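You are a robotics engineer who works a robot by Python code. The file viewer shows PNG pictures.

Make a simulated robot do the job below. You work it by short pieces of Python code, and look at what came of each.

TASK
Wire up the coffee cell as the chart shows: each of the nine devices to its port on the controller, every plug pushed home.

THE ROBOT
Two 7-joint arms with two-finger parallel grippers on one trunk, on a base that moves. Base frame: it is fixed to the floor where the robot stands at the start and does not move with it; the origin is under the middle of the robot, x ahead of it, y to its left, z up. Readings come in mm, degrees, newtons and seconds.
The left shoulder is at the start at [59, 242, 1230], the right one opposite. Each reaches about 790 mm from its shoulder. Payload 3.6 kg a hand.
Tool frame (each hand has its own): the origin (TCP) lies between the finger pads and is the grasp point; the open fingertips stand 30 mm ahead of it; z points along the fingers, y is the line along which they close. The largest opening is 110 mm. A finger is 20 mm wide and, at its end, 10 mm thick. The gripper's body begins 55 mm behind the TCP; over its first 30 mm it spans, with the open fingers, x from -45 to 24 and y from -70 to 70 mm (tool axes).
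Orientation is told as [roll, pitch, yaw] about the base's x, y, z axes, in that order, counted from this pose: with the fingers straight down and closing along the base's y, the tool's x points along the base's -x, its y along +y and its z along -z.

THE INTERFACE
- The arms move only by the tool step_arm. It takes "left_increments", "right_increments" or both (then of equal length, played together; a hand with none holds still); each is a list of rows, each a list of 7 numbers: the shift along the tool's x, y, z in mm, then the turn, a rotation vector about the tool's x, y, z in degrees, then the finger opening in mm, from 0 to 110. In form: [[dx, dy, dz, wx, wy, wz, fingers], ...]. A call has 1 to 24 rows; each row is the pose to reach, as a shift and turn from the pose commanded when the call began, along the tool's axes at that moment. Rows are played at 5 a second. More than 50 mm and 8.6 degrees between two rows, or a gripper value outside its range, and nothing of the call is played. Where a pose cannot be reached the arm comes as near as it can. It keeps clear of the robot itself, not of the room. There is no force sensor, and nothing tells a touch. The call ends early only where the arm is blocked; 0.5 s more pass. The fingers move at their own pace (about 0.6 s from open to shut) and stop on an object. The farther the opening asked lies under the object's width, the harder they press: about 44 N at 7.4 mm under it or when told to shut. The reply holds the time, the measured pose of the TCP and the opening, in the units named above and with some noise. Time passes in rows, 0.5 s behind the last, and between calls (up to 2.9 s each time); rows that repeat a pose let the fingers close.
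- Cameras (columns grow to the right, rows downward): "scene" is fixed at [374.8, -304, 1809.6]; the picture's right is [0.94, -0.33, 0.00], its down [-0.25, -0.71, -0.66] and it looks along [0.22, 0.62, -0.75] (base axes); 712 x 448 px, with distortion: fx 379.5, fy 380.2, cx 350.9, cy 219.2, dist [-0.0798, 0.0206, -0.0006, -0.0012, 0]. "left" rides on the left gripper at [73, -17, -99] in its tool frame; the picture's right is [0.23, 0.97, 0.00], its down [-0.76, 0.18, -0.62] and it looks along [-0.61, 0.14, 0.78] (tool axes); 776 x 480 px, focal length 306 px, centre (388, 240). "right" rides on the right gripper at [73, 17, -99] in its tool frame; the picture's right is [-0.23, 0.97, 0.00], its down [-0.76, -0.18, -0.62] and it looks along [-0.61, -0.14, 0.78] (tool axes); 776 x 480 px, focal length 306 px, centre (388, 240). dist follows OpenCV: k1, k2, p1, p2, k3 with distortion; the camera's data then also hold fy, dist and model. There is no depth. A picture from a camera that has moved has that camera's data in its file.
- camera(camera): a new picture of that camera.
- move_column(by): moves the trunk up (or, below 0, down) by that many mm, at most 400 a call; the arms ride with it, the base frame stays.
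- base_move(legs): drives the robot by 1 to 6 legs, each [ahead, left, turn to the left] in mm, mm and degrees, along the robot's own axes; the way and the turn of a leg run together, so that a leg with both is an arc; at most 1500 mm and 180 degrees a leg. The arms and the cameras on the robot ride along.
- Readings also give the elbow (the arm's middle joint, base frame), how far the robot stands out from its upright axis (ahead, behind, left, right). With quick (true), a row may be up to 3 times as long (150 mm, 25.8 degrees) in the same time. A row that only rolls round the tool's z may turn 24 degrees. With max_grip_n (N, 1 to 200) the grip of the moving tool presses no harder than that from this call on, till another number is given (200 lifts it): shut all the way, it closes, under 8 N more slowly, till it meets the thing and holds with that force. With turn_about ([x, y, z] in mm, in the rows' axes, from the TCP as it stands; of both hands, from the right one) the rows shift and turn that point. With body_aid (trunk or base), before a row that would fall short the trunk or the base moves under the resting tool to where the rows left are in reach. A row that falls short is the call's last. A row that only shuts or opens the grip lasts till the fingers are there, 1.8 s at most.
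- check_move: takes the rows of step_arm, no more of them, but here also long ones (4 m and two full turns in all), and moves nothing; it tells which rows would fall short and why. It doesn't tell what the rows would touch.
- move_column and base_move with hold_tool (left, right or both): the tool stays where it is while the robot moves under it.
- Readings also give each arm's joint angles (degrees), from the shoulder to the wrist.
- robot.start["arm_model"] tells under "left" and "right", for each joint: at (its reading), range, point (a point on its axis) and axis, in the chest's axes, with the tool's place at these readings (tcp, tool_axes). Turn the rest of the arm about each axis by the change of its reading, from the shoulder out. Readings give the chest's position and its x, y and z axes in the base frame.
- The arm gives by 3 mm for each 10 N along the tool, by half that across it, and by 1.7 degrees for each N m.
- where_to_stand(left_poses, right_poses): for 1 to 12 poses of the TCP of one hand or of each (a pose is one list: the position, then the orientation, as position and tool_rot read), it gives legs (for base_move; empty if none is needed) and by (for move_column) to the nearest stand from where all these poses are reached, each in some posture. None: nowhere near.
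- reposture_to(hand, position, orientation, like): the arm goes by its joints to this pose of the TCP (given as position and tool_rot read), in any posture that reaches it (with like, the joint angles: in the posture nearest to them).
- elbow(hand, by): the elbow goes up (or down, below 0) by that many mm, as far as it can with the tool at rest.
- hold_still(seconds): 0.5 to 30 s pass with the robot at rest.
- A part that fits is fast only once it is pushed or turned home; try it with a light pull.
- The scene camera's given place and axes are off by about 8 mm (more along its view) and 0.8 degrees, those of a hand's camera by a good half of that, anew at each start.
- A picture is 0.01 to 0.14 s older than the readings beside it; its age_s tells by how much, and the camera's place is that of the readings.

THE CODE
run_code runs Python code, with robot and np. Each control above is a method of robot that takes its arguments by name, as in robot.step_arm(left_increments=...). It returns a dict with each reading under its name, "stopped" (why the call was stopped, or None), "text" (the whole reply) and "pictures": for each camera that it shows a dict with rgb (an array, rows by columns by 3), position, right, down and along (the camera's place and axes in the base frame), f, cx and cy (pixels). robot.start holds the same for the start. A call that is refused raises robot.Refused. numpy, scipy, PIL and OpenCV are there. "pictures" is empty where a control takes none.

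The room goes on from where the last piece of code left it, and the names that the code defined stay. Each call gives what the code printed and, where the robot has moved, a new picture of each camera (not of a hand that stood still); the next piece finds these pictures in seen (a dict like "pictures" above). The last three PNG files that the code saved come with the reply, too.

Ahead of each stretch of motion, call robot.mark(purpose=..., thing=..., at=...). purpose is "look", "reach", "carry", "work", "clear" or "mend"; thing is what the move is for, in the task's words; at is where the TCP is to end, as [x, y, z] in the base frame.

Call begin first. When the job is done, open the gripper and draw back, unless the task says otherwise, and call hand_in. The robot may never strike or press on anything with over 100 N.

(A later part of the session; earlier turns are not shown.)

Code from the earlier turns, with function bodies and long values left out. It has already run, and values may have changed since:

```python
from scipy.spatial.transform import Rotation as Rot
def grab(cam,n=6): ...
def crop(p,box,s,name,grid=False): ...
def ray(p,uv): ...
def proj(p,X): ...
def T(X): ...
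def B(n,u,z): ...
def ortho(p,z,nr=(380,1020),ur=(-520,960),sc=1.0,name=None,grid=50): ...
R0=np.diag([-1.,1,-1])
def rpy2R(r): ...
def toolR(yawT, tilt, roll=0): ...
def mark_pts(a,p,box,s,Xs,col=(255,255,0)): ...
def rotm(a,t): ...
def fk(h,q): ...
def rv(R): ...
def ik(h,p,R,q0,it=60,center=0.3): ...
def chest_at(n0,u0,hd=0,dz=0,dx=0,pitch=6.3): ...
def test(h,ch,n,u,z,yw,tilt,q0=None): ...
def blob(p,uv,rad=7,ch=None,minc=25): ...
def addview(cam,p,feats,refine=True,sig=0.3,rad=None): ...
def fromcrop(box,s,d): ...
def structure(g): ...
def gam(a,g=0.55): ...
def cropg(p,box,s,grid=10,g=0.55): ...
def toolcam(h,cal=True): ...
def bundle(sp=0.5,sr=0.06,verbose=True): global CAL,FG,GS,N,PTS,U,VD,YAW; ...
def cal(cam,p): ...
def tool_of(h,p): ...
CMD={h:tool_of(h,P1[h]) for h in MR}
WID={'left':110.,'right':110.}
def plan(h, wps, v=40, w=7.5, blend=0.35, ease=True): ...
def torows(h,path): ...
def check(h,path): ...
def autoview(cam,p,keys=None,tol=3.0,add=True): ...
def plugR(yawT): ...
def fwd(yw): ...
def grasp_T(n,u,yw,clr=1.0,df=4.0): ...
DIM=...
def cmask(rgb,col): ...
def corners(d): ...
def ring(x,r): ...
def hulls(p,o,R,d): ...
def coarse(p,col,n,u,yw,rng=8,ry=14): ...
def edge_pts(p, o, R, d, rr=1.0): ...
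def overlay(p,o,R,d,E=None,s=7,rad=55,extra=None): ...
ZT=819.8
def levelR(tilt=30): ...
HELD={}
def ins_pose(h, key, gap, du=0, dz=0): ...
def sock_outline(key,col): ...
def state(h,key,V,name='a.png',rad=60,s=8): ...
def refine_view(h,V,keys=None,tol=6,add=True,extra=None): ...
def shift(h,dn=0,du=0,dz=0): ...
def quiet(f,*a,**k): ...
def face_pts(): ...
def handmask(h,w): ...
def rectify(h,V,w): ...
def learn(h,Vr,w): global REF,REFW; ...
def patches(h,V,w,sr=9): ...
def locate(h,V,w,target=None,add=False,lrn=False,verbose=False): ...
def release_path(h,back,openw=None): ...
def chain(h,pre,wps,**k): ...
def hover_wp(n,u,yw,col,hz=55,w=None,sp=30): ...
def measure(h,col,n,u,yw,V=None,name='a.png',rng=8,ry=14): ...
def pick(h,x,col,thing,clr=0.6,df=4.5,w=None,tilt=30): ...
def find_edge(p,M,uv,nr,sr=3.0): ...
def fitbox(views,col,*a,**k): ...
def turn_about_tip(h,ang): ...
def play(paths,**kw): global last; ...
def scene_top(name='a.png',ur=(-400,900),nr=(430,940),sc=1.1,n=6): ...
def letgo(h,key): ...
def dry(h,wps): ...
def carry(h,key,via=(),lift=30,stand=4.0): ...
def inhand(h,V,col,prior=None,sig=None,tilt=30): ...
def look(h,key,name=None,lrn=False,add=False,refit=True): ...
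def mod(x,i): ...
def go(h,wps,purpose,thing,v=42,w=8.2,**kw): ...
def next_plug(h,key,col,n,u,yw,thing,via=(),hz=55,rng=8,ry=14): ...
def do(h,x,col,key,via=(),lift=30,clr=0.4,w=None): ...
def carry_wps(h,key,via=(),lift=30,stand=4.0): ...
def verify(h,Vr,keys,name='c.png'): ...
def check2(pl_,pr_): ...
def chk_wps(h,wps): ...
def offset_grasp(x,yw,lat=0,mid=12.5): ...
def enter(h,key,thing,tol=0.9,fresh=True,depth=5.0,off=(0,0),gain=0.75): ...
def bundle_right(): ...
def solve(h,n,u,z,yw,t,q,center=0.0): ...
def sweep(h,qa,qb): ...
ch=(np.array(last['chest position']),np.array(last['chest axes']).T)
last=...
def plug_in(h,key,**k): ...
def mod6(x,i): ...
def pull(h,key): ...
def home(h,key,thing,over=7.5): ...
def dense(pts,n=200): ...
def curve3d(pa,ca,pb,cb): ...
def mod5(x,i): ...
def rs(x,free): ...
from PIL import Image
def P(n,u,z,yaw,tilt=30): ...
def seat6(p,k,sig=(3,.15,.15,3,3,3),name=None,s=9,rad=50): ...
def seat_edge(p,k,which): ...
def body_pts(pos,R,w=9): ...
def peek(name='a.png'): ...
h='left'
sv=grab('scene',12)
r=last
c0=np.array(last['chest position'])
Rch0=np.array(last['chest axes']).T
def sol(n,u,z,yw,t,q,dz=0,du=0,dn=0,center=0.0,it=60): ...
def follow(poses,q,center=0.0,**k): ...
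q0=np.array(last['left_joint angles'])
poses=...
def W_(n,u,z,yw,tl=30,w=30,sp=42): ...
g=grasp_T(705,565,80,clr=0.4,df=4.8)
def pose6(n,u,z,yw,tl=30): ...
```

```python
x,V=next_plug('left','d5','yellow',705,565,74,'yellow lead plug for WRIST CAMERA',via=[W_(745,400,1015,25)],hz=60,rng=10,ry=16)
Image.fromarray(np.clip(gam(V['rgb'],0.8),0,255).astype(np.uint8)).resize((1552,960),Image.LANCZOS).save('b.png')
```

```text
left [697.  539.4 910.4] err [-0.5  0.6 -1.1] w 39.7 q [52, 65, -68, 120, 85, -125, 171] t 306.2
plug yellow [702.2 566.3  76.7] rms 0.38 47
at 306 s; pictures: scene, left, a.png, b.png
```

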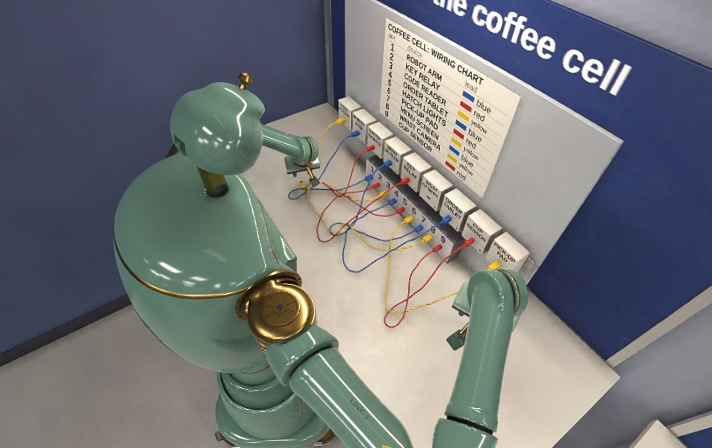

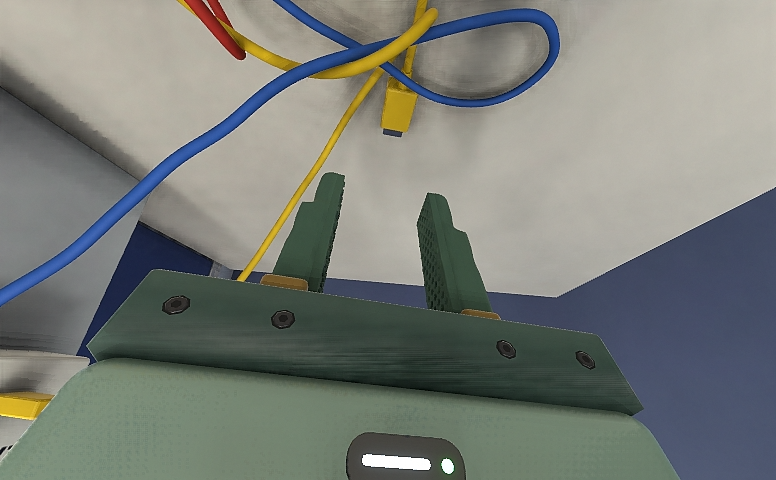

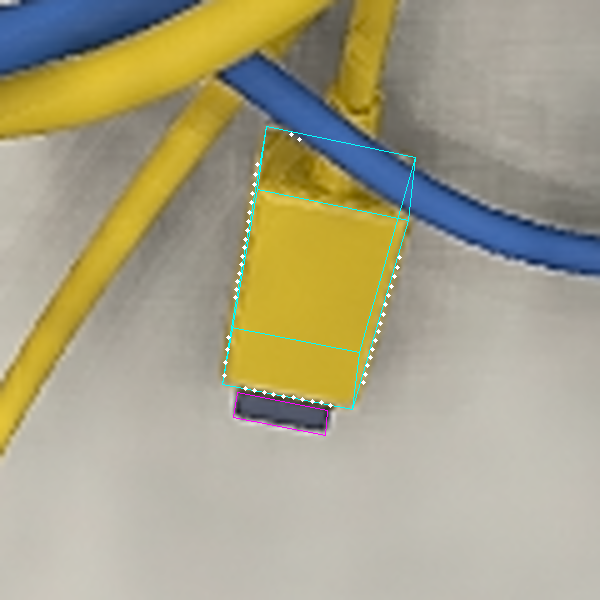

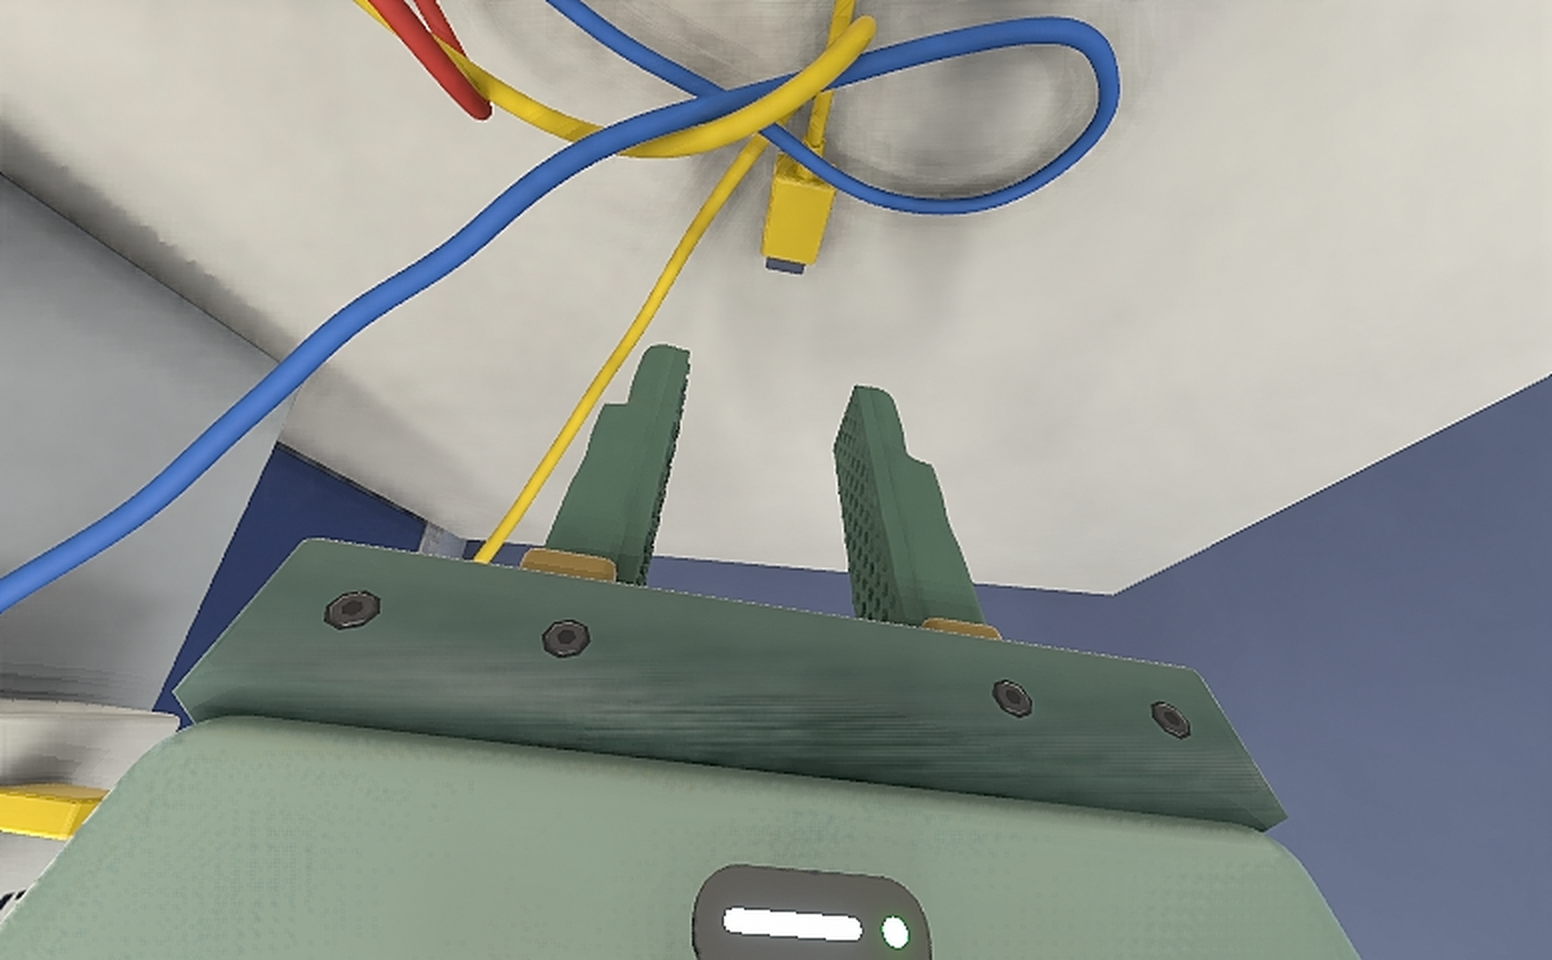

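```python
sv2=grab('scene',10); crop(sv2,(280,140,350,215),14,'a.png',grid=5)
pl=cal('left',V); ps=cal('scene',sv)   # sv: taken before the hand came here, cables unchanged
cA=np.array([(757,145),(720,195),(680,260),(640,325),(590,400),(540,475),(490,555)])/2-0.25
cS=np.array([(505,420),(520,350),(535,270),(548,200),(565,100),(585,0)])/18+[280,165]-0.5
cS=np.vstack([cS,[(314.5,155),(317,143),(322,132)]])
A3=curve3d(pl,cA,ps,cS)
cB=np.array([(770,130),(810,162),(850,190),(900,205),(960,208),(1030,185),(1085,140)])/2-0.25
cSb=np.array([(650,440),(560,437),(470,428),(400,422),(320,428),(240,462),(175,510),(155,560)])/18+[280,165]-0.5
C3=curve3d(pl,cB,ps,cSb)
f=fwd(x[2]); lf=np.array([-f[1],f[0],0]); o=np.array([x[0],x[1],ZT])
for nm,Q in (('A',A3),('C',C3)):
    print(nm); print(np.c_[Q[:,:3],(Q[:,:3]-o)@f,(Q[:,:3]-o)@lf,Q[:,2]-ZT,Q[:,3]].round(1))
d=DIM['yellow']; x6,E,rms=fitbox([pl],'yellow',mod6,np.array([x[0],x[1],ZT+d['H']/2,x[2],0,0]),np.array([3,3,1,4,5,5.])); print(x6.round(2),rms)
```

```text
A
[[701.  504.7 855.5 -60.2 -13.   35.7   0.4]
 [710.5 517.2 855.3 -45.8 -19.4  35.5   0.2]
 [720.2 527.2 864.5 -33.9 -26.6  44.7   0.3]
 [731.2 538.8 874.2 -20.  -34.6  54.4   0.1]
 [751.9 564.4 881.4   9.7 -48.8  61.6   0.1]
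 [764.9 572.3 901.8  20.3 -59.6  82.    0. ]
 [773.1 573.  925.6  23.  -67.5 105.8   0. ]]
C
[[ 702.9  521.8  829.7  -43.   -11.     9.9    0. ]
 [ 694.2  534.4  825.4  -32.8    0.4    5.6    0.2]
 [ 689.   663.1  694.    91.2   35.2 -125.8    0. ]
 [ 668.6  569.9  800.2   -4.2   33.5  -19.6    2.6]
 [ 656.1  536.5  835.9  -39.5   37.9   16.1    3.7]
 [ 641.9  529.5  837.8  -49.7   50.2   18.     0. ]
 [ 657.9  465.1  903.4 -108.6   19.7   83.6    0.1]]
[701.99 565.48 824.73  76.91   2.11  -1.63] 0.2500848212674281
at 306 s; pictures: a.png
```

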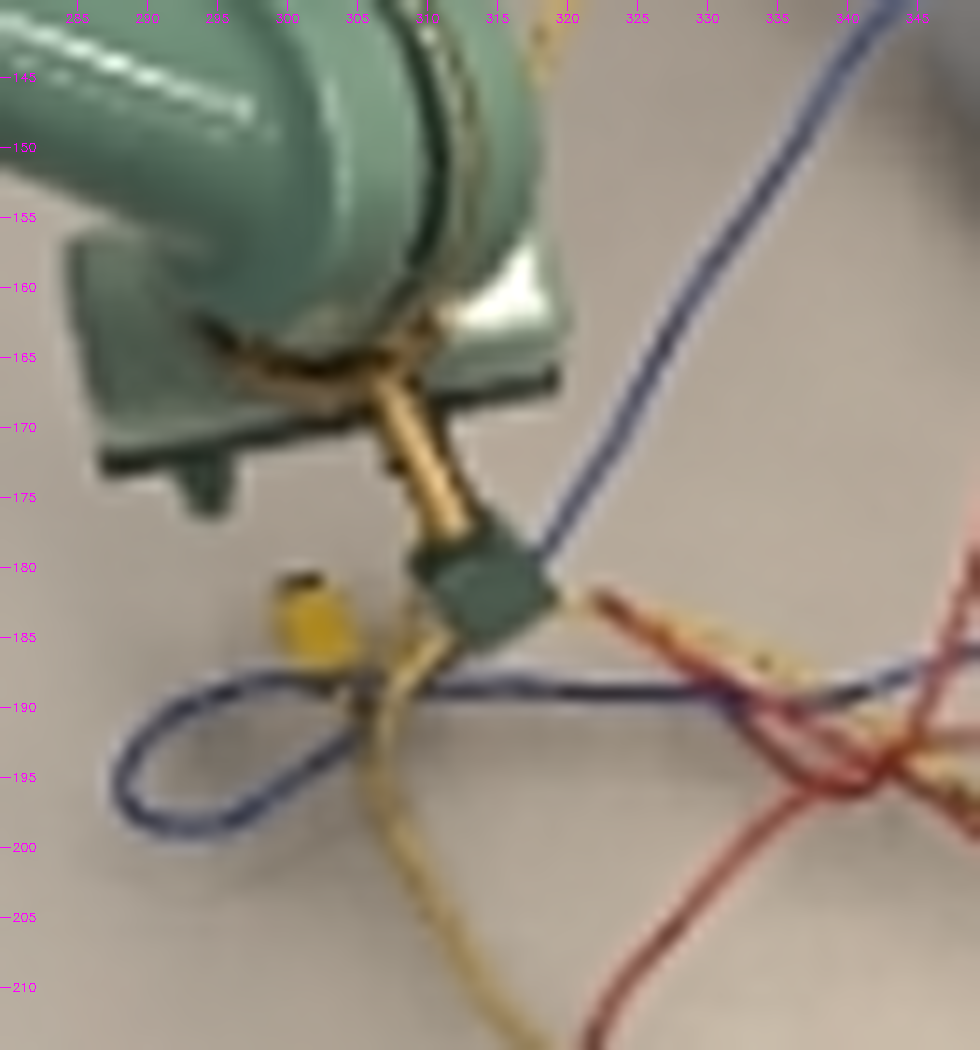

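```python
from scipy.ndimage import map_coordinates
V=grab('left',10); pl=cal('left',V)
def thick3d(p,col,pts,dia):
    m=cmask(p['rgb'],col); out=[]; pts=np.array(pts,float)
    for i,uv in enumerate(pts):
        t=pts[min(i+1,len(pts)-1)]-pts[max(i-1,0)]; t/=np.linalg.norm(t); nr=np.array([-t[1],t[0]])
        s=np.linspace(-10,10,161); pr=np.mean([map_coordinates(m,[(uv+t*k)[1]+s*nr[1],(uv+t*k)[0]+s*nr[0]],order=1) for k in (-2,-1,0,1,2)],0)
        j=np.argmax(pr-0.02*abs(s)); th=pr[j]/2; a=j; b=j
        while a>0 and pr[a]>th: a-=1
        while b<160 and pr[b]>th: b+=1
        ua,ub=uv+nr*s[a],uv+nr*s[b]; _,da=ray(p,ua); _,db=ray(p,ub); o,dc=ray(p,(ua+ub)/2)
        _,dt=ray(p,(ua+ub)/2+t); nn=np.cross(dc,dt); nn/=np.linalg.norm(nn); angw=abs((da-db)@nn)
        out.append(np.r_[T(o+dc*dia/angw),s[b]-s[a]])
    return np.array(out)
def rel(Q): return np.c_[Q[:,:3],(Q[:,:3]-o)@f,(Q[:,:3]-o)@lf,Q[:,2]-ZT,Q[:,3]].round(1)
print('F ref'); print(rel(thick3d(pl,'yellow',np.array([(817,135),(820,115),(822,100)])/2,3.6)))
print('A'); print(rel(thick3d(pl,'yellow',np.array([(748,155),(735,173),(720,195),(700,227),(680,260),(660,293),(640,325),(590,400),(540,475),(500,540)])/2,3.6)))
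print('C'); print(rel(thick3d(pl,'blue',np.array([(600,30),(680,80),(790,147),(810,162),(850,190),(900,205),(960,208),(1030,185),(1085,140),(1108,90),(1080,33),(1000,33),(900,55),(700,107),(560,170),(430,272),(300,360)])/2,3.6)))
```

```text
F ref
[[688.7 495.6 864.4 -71.8  -3.2  44.6  10.4]
 [688.9 500.2 853.5 -67.4  -2.4  33.7   9.6]
 [685.7 472.4 887.5 -95.1  -5.7  67.7  14.5]]
A
[[703.1 507.9 854.7 -56.6 -14.4  34.9   9.5]
 [706.2 511.3 855.7 -52.6 -16.6  35.9   9.2]
 [710.3 516.3 856.4 -46.8 -19.4  36.6   8.9]
 [717.5 527.3 854.2 -34.3 -24.   34.4   8.1]
 [724.5 537.  855.4 -23.3 -28.5  35.6   7.6]
 [729.6 541.7 862.  -17.5 -32.3  42.2   7.5]
 [734.8 546.6 868.5 -11.6 -36.3  48.7   7.4]
 [745.2 550.7 888.7  -5.2 -45.5  68.9   7.5]
 [756.1 556.9 907.7   3.4 -54.7  87.9   7.5]
 [761.9 555.7 925.3   3.5 -60.5 105.5   7.9]]
C
[[729.9 489.9 844.4 -67.9 -44.6  24.6  10.8]
 [716.7 499.4 843.9 -61.7 -29.6  24.1  10.1]
 [696.3 517.  840.8 -49.3  -5.7  21.    9. ]
 [693.5 532.  827.7 -35.4   0.5   7.9   7.9]
 [682.6 528.  840.6 -41.7  10.2  20.8   8.5]
 [670.8 533.5 839.6 -39.1  22.9  19.8   8.2]
 [657.3 531.5 842.3 -44.2  35.6  22.5   8.2]
 [640.9 532.6 834.1 -46.9  51.9  14.3   7.8]
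 [631.8 522.2 832.6 -59.1  58.3  12.8   8.1]
 [635.7 502.7 843.8 -77.2  50.   24.   11.1]
 [645.1 491.1 846.4 -86.3  38.1  26.6  14.1]
 [659.  487.8 851.  -86.3  23.9  31.2  13.2]
 [675.  488.1 855.6 -82.4   8.4  35.8  12.9]
 [699.9 470.9 890.4 -93.3 -19.8  70.6  17.2]
 [725.8 485.1 884.7 -73.5 -41.7  64.9  13.9]
 [744.8 489.8 900.9 -64.6 -59.2  81.1  13.8]
 [755.4 486.8 920.1 -65.  -70.1 100.3  15. ]]
at 306 s; pictures: none, as the robot has not moved
```

```python
xg=np.array([702.2,565.8,75.5]); g=grasp_T(*xg,clr=0.4,df=5.2)
dry(h,[(B(*(g+[0,0,14])),toolR(xg[2],30),24,22),(B(*g),toolR(xg[2],30),24,9)])
ok=pick(h,xg,'yellow','yellow lead plug for WRIST CAMERA',clr=0.4,df=5.2,w=24); print(ok,HELD[h]['x'].round(2),last['left_joint angles'])
for wp in ([W_(640,556,855,73,w=0,sp=24),W_(592,552,856,68,w=0,sp=24),W_(600,475,880,45,w=0),W_(685,370,965,15,w=0),W_(775,190,1028,0,w=0),W_(885,138,1030,0,w=0)],):
    print(check(h,plan(h,wp)))
```

```text
left [696.2 537.5 851.2] err [ 1.1 -0.7  0.3] w 15.5
inhand [ 28.23  -0.   -26.33  -0.03   0.01   0.  ] prior [ 27.23   0.   -26.3    0.13   0.     0.  ] rms 0.69 23
True [ 28.23  -0.   -26.33  -0.03   0.01   0.  ] [46.1, 60.5, -70.4, 112.4, 73.9, -116.7, 168.1]
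every row is in reach
at 308 s; pictures: scene, left, a.png
```

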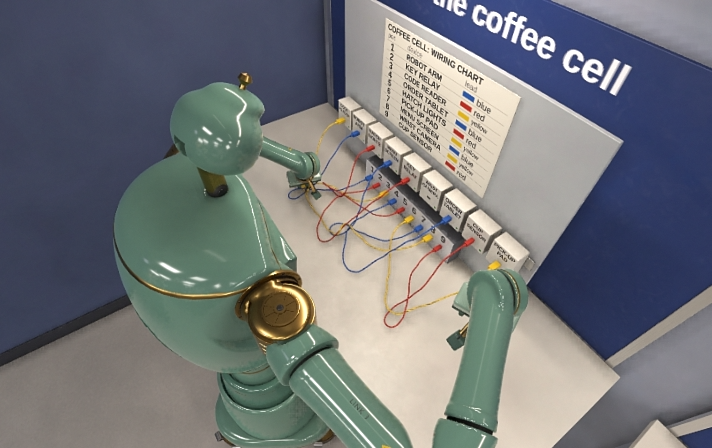

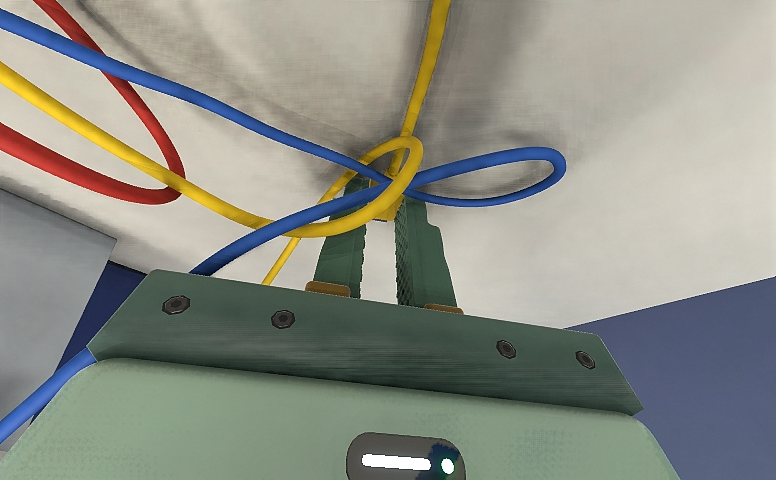

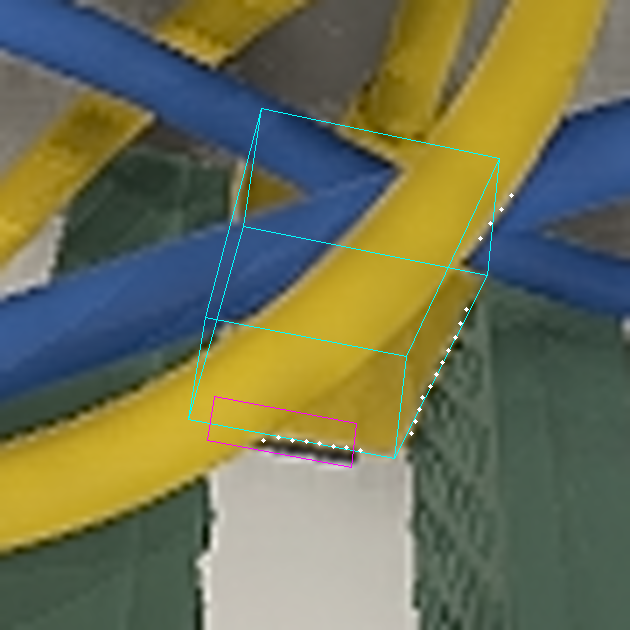

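```python
wp=[W_(672,551,854,75,w=0,sp=14),W_(630,559,855,72,w=0,sp=24),W_(588,548,857,66,w=0,sp=24)]
dry(h,wp); go(h,wp,'carry','yellow lead plug to WRIST CAMERA')
V=grab('left',6)
Hn=inhand(h,V,'yellow',prior=np.array([28.0,0,-26.3,0,0,0]),sig=np.array([3,.25,.4,1.5,.3,.3])); Image.fromarray(Hn['img']).save('a.png')
sv=grab('scene',8)
ortho(cal('scene',sv),824,(500,900),(150,720),2.5,'b.png');
```

```text
left [586.6 548.1 855.6] err [-1.4  0.1 -1.4] w 15.5 q [34, 76, -75, 134, 59, -108, 170] t 310.2
inhand [ 28.32   0.05 -26.32  -0.1    0.    -0.01] prior [ 28.     0.05 -26.3    0.     0.     0.  ] rms 0.22 32
at 310 s; pictures: scene, left, a.png, b.png
```

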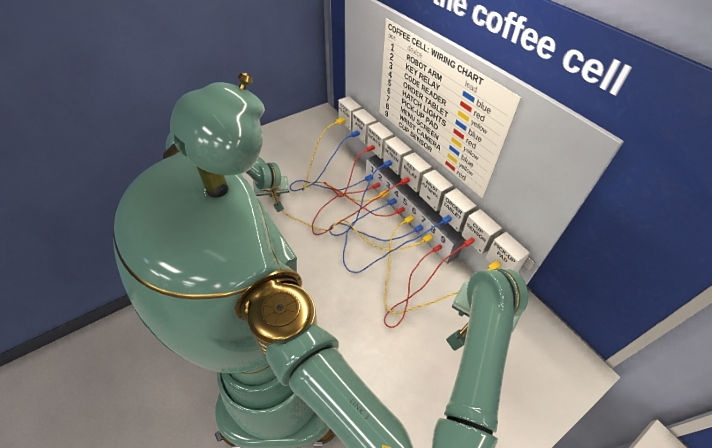

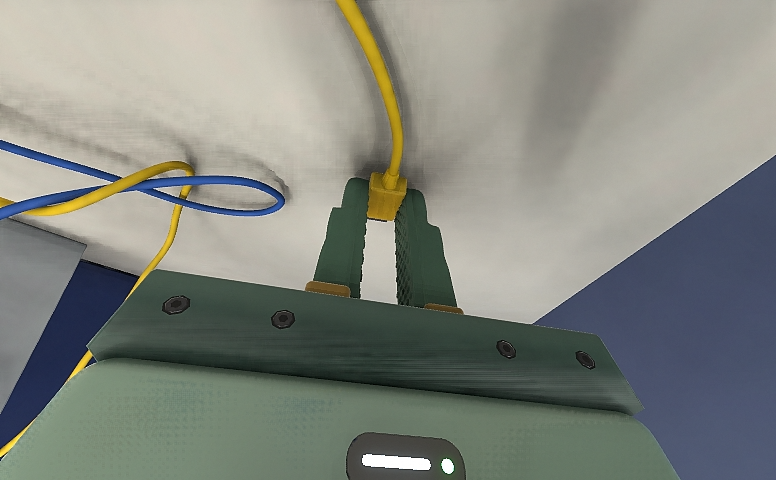

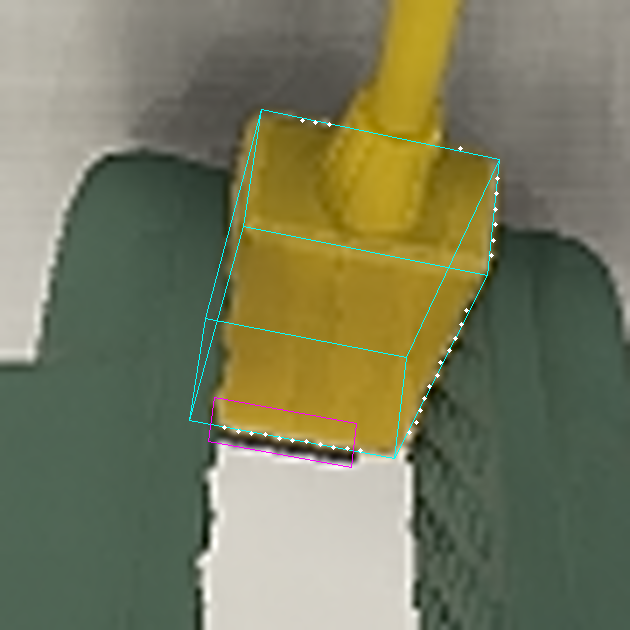

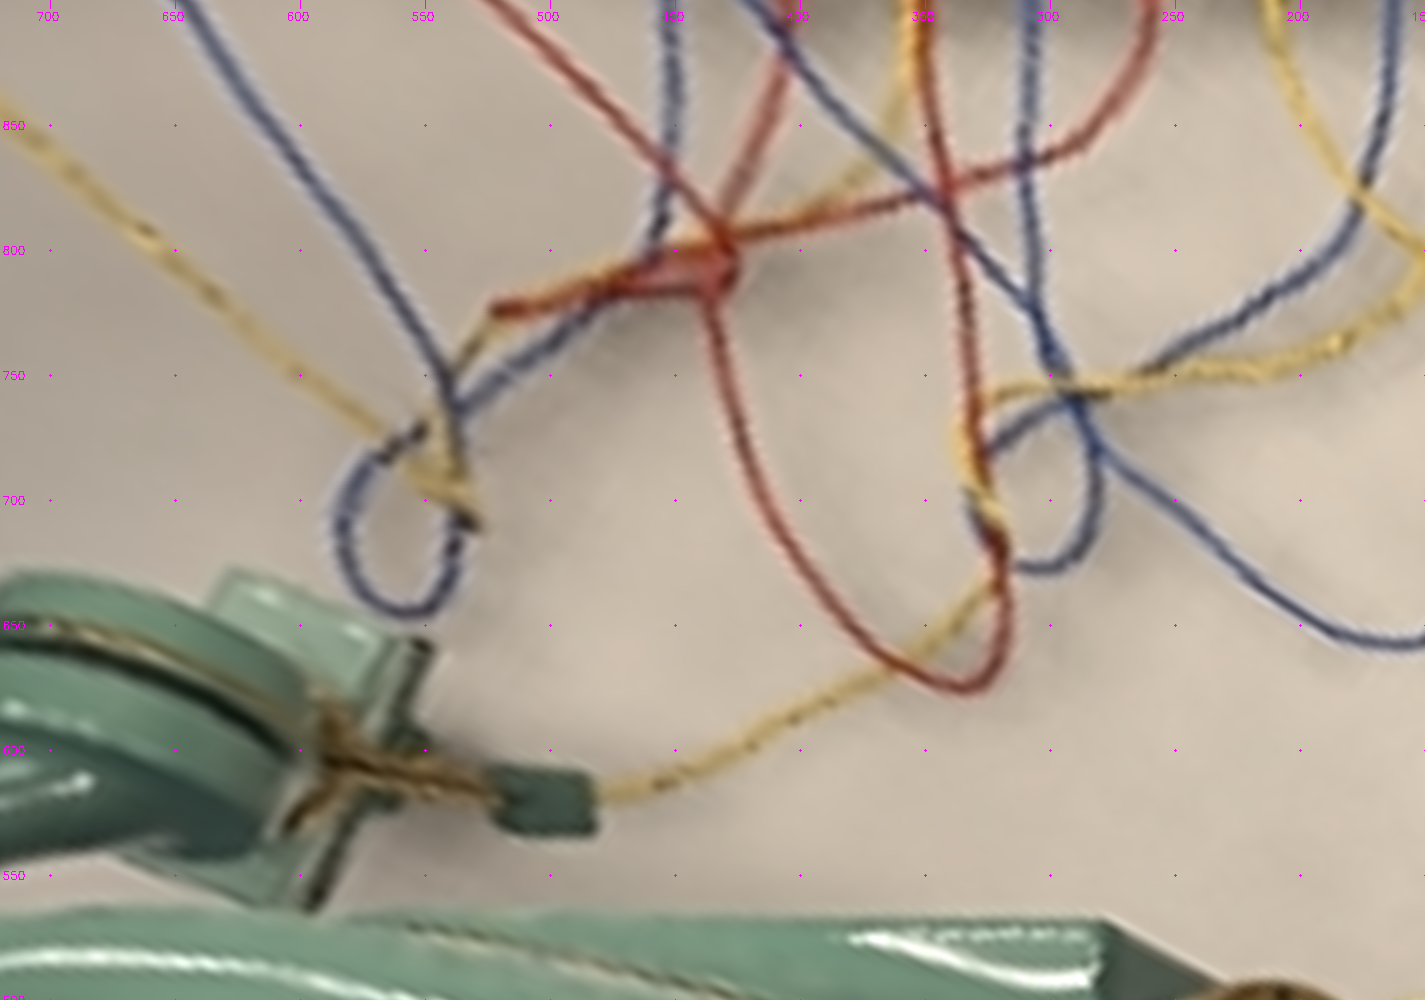

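```python
w0=HELD[h]['w']; HELD[h]=Hn; HELD[h]['w']=w0
wp=[W_(598,470,882,42,w=0,sp=36),W_(672,355,960,10,w=0),W_(775,170,1028,-3,w=0,sp=36)]
dry(h,wp+carry_wps(h,'d6')[1:]); go(h,wp,'carry','yellow lead plug to WRIST CAMERA')
sv=grab('scene',8)
crop(sv,(275,140,455,290),7.5,'c.png',grid=10);
```

```text
left [625.  429.5 909.1] err [-150.   259.5 -118.9] w 15.5 q [42, 64, -75, 144, 61, -120, 148] t 311.9
at 312 s; pictures: scene, left, c.png
```

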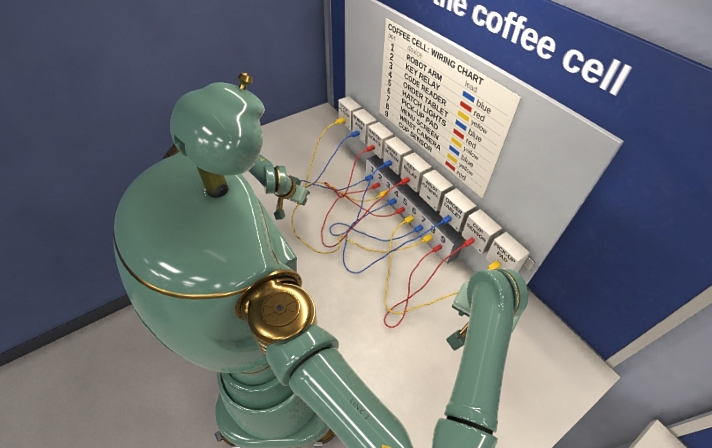

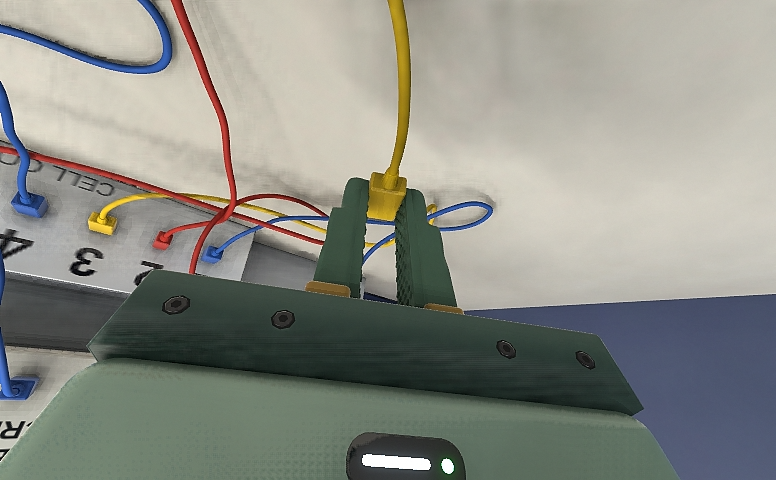

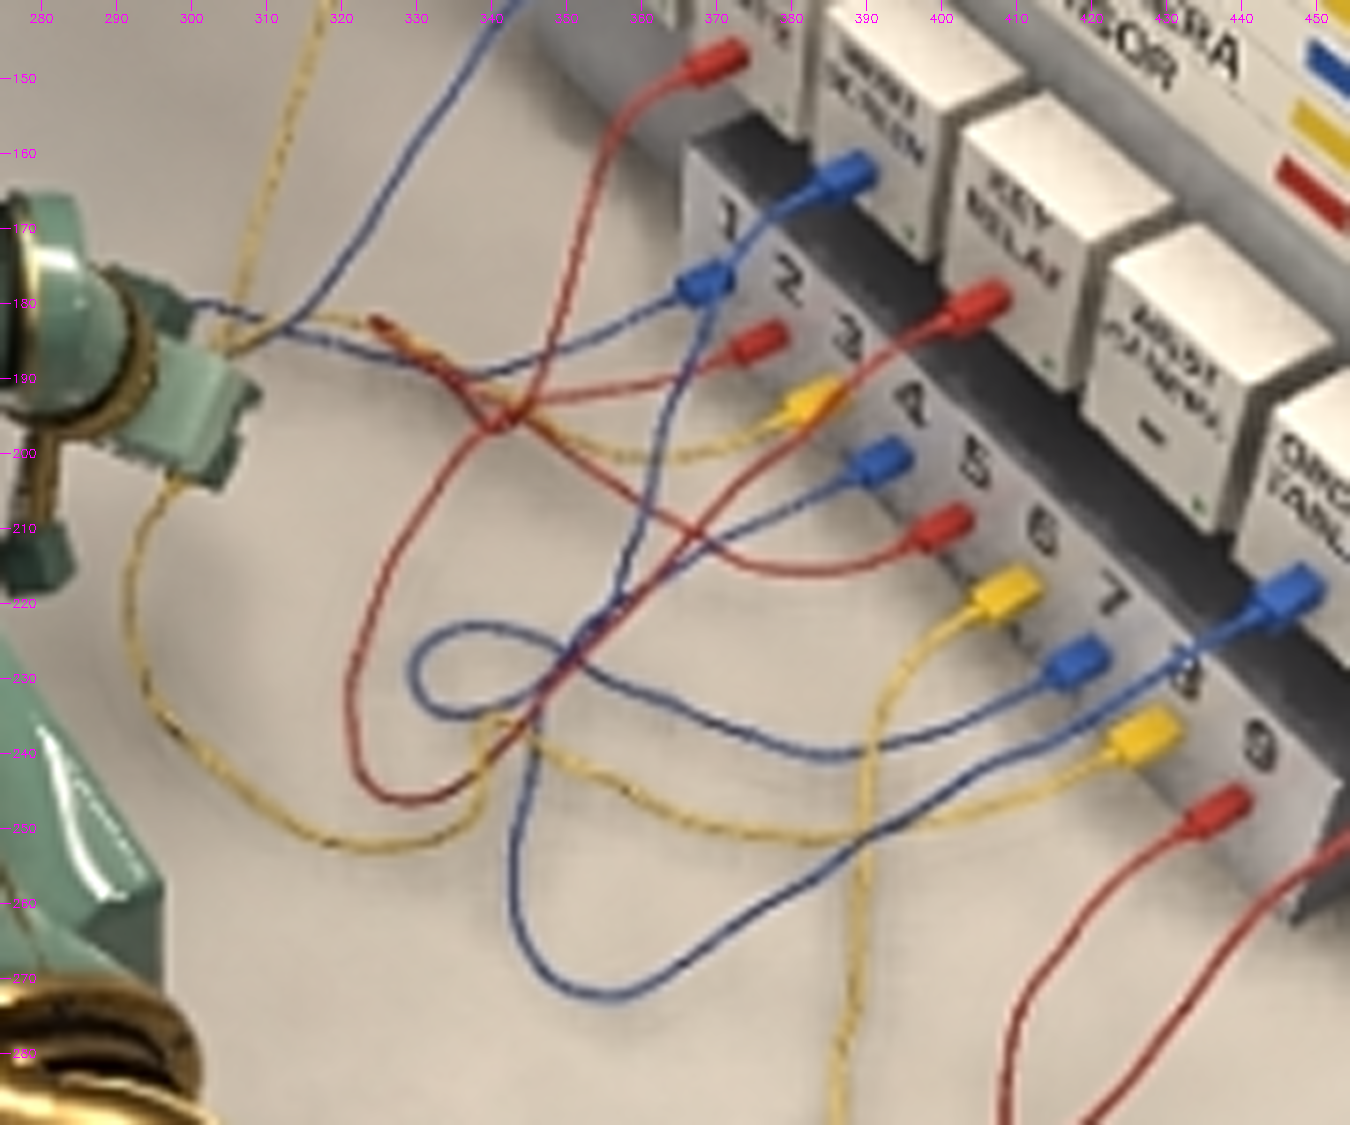

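```python
def meas(h,n=12):
    V=grab(h,n); return tool_of(h,V)
rs_=[robot.camera(camera='left') for _ in range(12)]
if 'left_position' in rs_[0]:
    pm=np.mean([r['left_position'] for r in rs_],0); Rm=Rot.from_matrix([rpy2R(r['left_tool_rot']) for r in rs_]).mean().as_matrix()
else: pm,Rm=meas(h)
print(T(pm).round(2),Rot.from_matrix(Rm@R0.T).as_euler('xyz',degrees=True).round(2))
CMD[h]=(pm,Rm); WID[h]=0
wp=[W_(665,395,928,22,w=0,sp=30),W_(712,315,1000,6,w=0,sp=38),W_(778,168,1035,-3,w=0,sp=38)]
dry(h,wp); r=go(h,wp,'carry','yellow lead plug to WRIST CAMERA'); print([l for l in r['text'].split('\n') if 'reach' in l])
pm,Rm=meas(h); print('pos err',(T(pm)-T(CMD[h][0])).round(2),'rot err',np.degrees(rv(CMD[h][1].T@Rm)).round(2))
sv=grab('scene',8)
crop(sv,(275,140,455,290),7.5,'c.png',grid=10);
```

```text
[625.43 429.86 909.03] [ -0.05 -30.19  44.02]
left [ 778.3  168.  1033.3] err [ 0.3  0.  -1.7] w 15.5 q [73, 16, -71, 110, 88, -130, 123] t 314.6
[]
pos err [-0.08  0.02 -0.9 ] rot err [-0.17 -0.04  0.11]
at 315 s; pictures: scene, left, c.png
```

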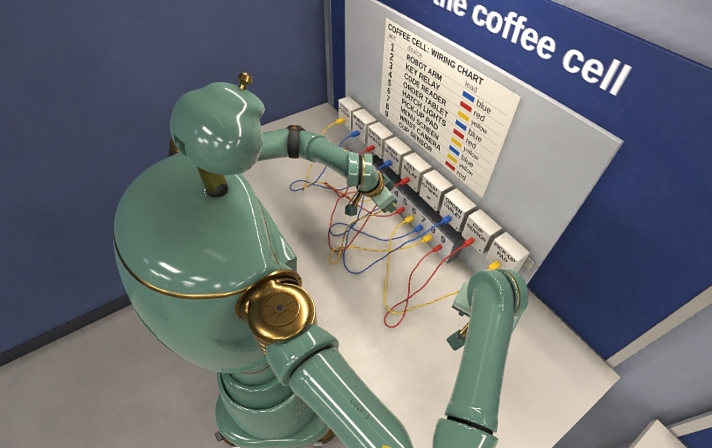

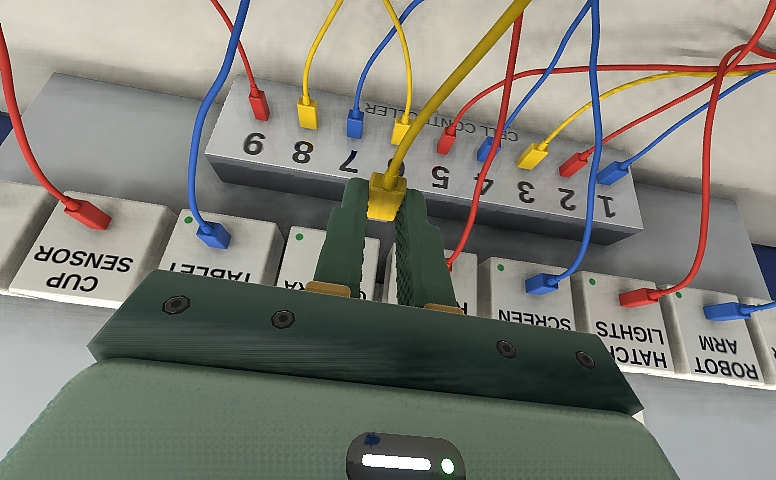

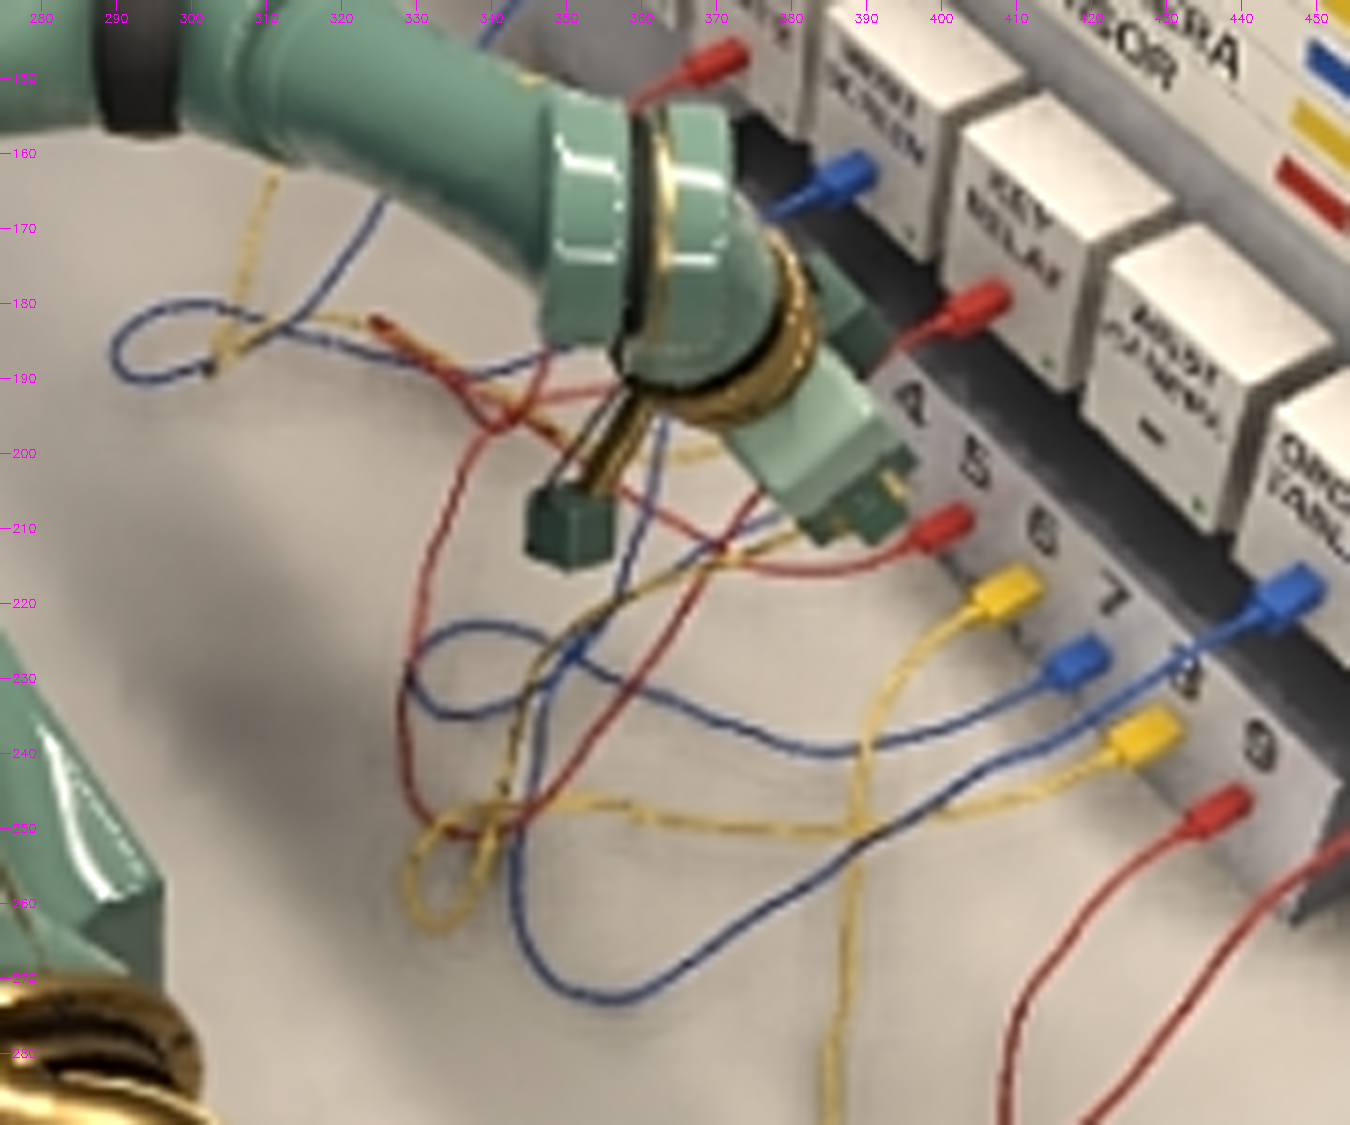

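```python
CMD[h]=(CMD[h][0]+B(0,0,-0.6),CMD[h][1])
wp=carry_wps(h,'d6')[1:]; wp[0]=wp[0][:3]+(30,)
dry(h,wp); go(h,wp,'carry','yellow lead plug to WRIST CAMERA')
e,ang=look(h,'d6','a.png',lrn=True,add=True)
p=cal('left',HELD[h]['V'])
for k in ['d4','d5','d7','p4','p5','p6','p7','p8']:
    try: seat6(p,k)
    except Exception as ex: print(k,ex)
```

```text
left [ 872.7  136.8 1029.7] err [ 1.1 -1.9 -0.7] w 15.5 q [74, 5, -67, 82, 76, -116, 103] t 316.5
  loc ['l3', 'l4', 'l5', 'l6', 'l7'] + 30 patches; bad [] delta [-0.4  1.   0.6] rms 0.14
d6 tip-socket (n,u,z) [-3.87 -1.08 -1.76] body gap 12.07 pitch,yaw,roll [-0.2  -0.14  0.09] track [ 0.07 -1.52 -1.23]
d4 blue gap 0.18 [ 0.03  0.07 -0.09  0.46  1.37] rms 0.17 54
d5 red gap 0.20 [ 0.06  0.08  0.08 -0.24  0.44] rms 0.13 45
d7 blue gap 0.34 [-0.15  0.09 -0.86 -0.05  0.88] rms 0.12 58
p4 blue gap 0.43 [-0.02 -0.03  0.63  1.3   0.44] rms 0.14 43
p5 red gap 0.71 [ 0.02  0.01  0.6   0.51 -0.84] rms 0.08 40
p6 yellow gap 0.59 [0.1  0.02 0.78 0.03 0.23] rms 0.20 42
p7 blue gap 0.46 [-0.13 -0.01 -0.02  0.13 -0.25] rms 0.13 43
p8 yellow gap 0.65 [-0.12  0.01  0.04 -0.3  -0.14] rms 0.14 46
at 317 s; pictures: scene, left, a.png
```

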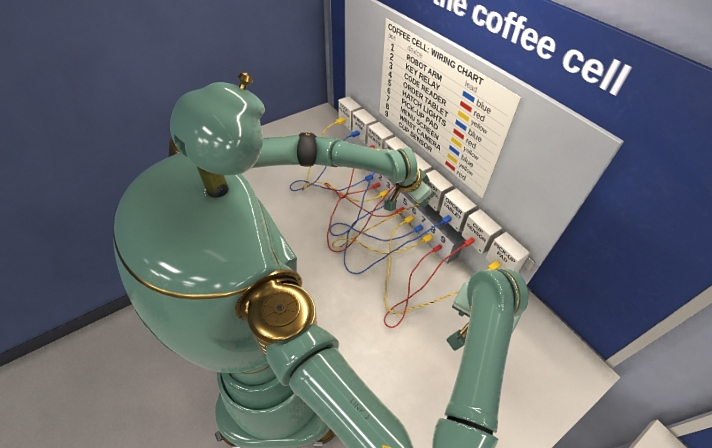

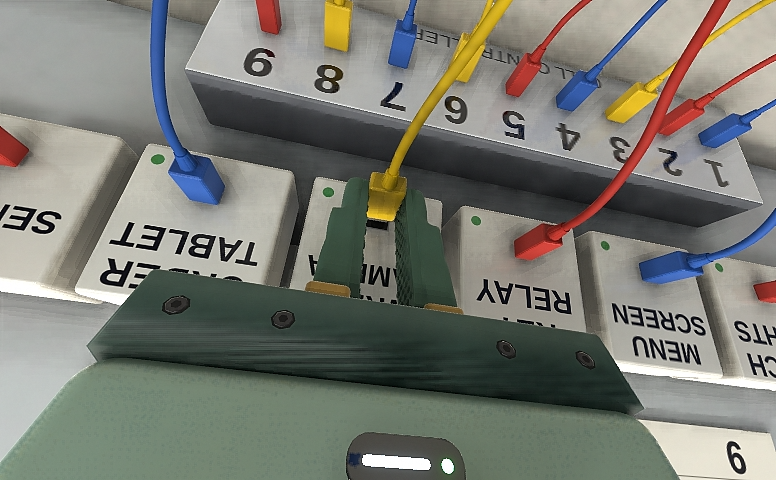

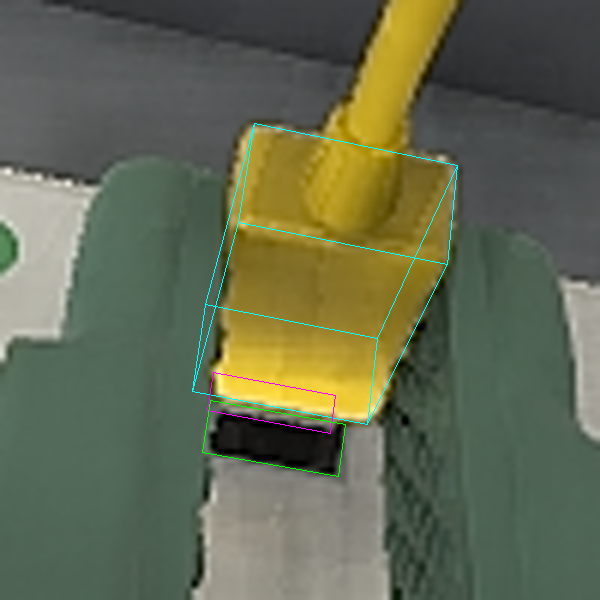

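```python
ok=plug_in(h,'d6',fresh=False); print(ok)
```

```text
left [ 873.7  136.6 1031.4] err [ 0.3 -2.8 -0.4] w 15.4
  loc ['l3', 'l4', 'l5', 'l6', 'l7'] + 30 patches; bad [] delta [ 0.5  0.1 -0.1] rms 0.13
d6 tip-socket (n,u,z) [-1.72 -0.25  0.45] body gap 9.92 pitch,yaw,roll [-0.3  -0.11  0.1 ] track [ 0.29 -1.53 -0.56]
left [ 877.7  136.8 1031.2] err [-2.5 -2.8 -0.5] w 15.4
  loc ['l3', 'l4', 'l5', 'l6', 'l7'] + 30 patches; bad [] delta [ 0.2 -0.4 -0. ] rms 0.15
d6 tip-socket (n,u,z) [ 1.88 -0.44  0.43] body gap 6.32 pitch,yaw,roll [-0.01 -0.13  0.15] track [-2.68 -1.91 -0.18]
left [ 884.9  136.8 1031.6] err [-6.5 -2.9 -0.1] w 15.4
  loc ['l3', 'l4', 'l5', 'l6', 'l7'] + 30 patches; bad [] delta [ 1.  -0.1 -1.1] rms 0.16
d6 tip-socket (n,u,z) [ 7.68 -0.45  0.37] body gap 0.52 pitch,yaw,roll [ 0.54 -0.33  0.22] track [-7.73 -1.84  0.09]
left [ 884.3  136.8 1031.1] err [ 2.3 -2.9 -0.6] w 15.4
HOME gap 0.52 -> 0.53 lag 7.7 pull 1.1
True
at 321 s; pictures: scene, left, b.png
```

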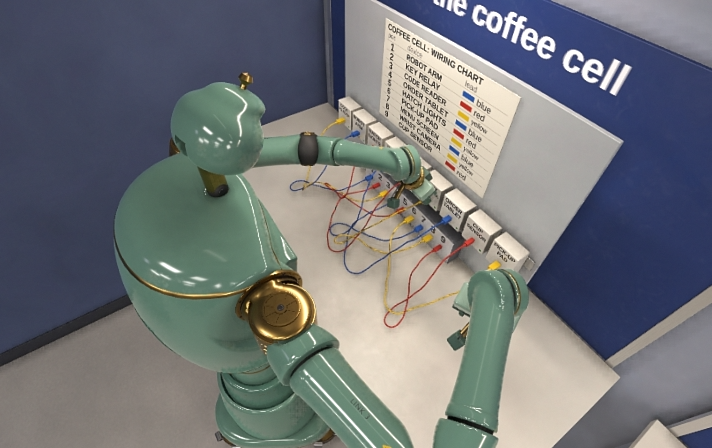

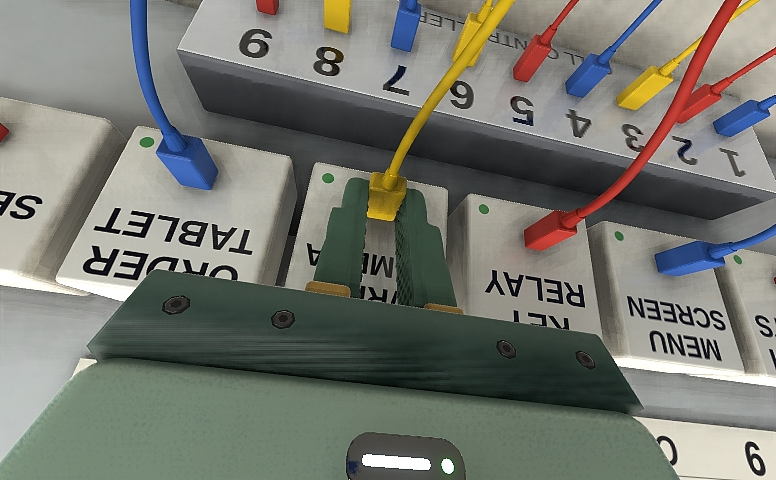

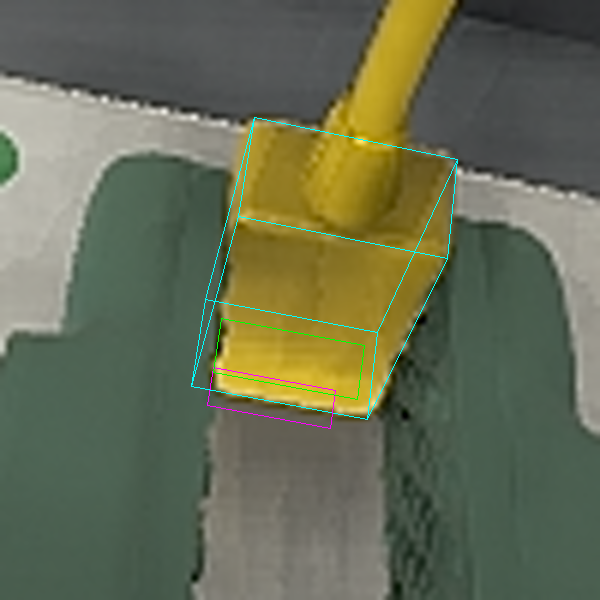

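```python
wp=[(CMD[h][0]+B(-20,0,42),CMD[h][1],29,24),W_(785,300,1118,6,w=60,sp=38)]
dry(h,wp); letgo(h,'d6'); go(h,wp,'clear','plug in WRIST CAMERA')
V=grab('left',14); Vr=locate('left',V,last['left_width']); p=cal('left',Vr)
ims=[]
for k in ['d%d'%i for i in range(1,9)]+['p%d'%i for i in range(1,10)]:
    uv=proj(p,PTS[k])
    if not(15<uv[0]<760 and 15<uv[1]<465): print(k,'out of view'); continue
    try: ims.append(seat6(p,k,sig=(3,.15,.15,1.5,1.5,1.5),s=5,rad=26)[1])
    except Exception as ex: print(k,ex)
while len(ims)%6: ims.append(np.zeros_like(ims[0]))
Image.fromarray(np.vstack([np.hstack(ims[i:i+6]) for i in range(0,len(ims),6)])).save('a.png')
Image.fromarray(np.clip(V['rgb'],0,255).astype(np.uint8)).resize((1552,960),Image.LANCZOS).save('b.png')
sv=grab('scene',10); crop(sv,(275,10,545,340),4.4,'c.png');
```

```text
left [ 787.5  299.  1115.3] err [ 2.5 -1.  -2.7] w 59.6 q [82, 36, -64, 120, 108, -136, 127] t 324.4
  loc ['l2', 'l3', 'l4', 'l5', 'l6'] + 18 patches; bad [] delta [ 0.8 -0.4 -1.2] rms 0.07
d1 yellow gap 0.48 [ 0.01  0.02 -0.17  0.14  0.29] rms 0.14 29
d2 blue gap 0.27 [0.02 0.03 0.23 0.2  0.12] rms 0.15 27
d3 red gap 0.97 [-0.01 -0.02 -0.33  0.84  0.1 ] rms 0.52 23
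d4 blue gap 0.10 [-0.02 -0.01 -0.21  0.84  0.18] rms 0.15 26
d5 red gap 0.32 [-0.39  0.02  0.44 -0.45 -1.94] rms 0.60 28
d6 yellow gap 0.47 [-0.12  0.08 -0.    0.06 -0.21] rms 0.15 44
d7 blue gap 0.54 [-0.04  0.06  0.01  0.11  0.22] rms 0.12 32
d8 out of view
p1 blue gap 0.51 [ 0.06  0.02  0.55 -0.18  0.16] rms 0.18 26
p2 red gap 0.61 [ 0.06  0.02  0.3  -0.58  0.33] rms 0.16 22
p3 yellow gap 0.47 [-0.03 -0.01 -0.1  -0.03  0.41] rms 0.38 22
p4 blue gap 0.38 [-0.04  0.    0.08  0.63  0.38] rms 0.21 27
p5 red gap 0.59 [-0.08  0.01  0.13  0.11 -0.88] rms 0.23 29
p6 yellow gap 0.50 [-0.07  0.01 -0.08  0.26 -2.72] rms 0.34 32
p7 out of view
p8 out of view
p9 out of view
at 324 s; pictures: scene, left, a.png, b.png, c.png
```

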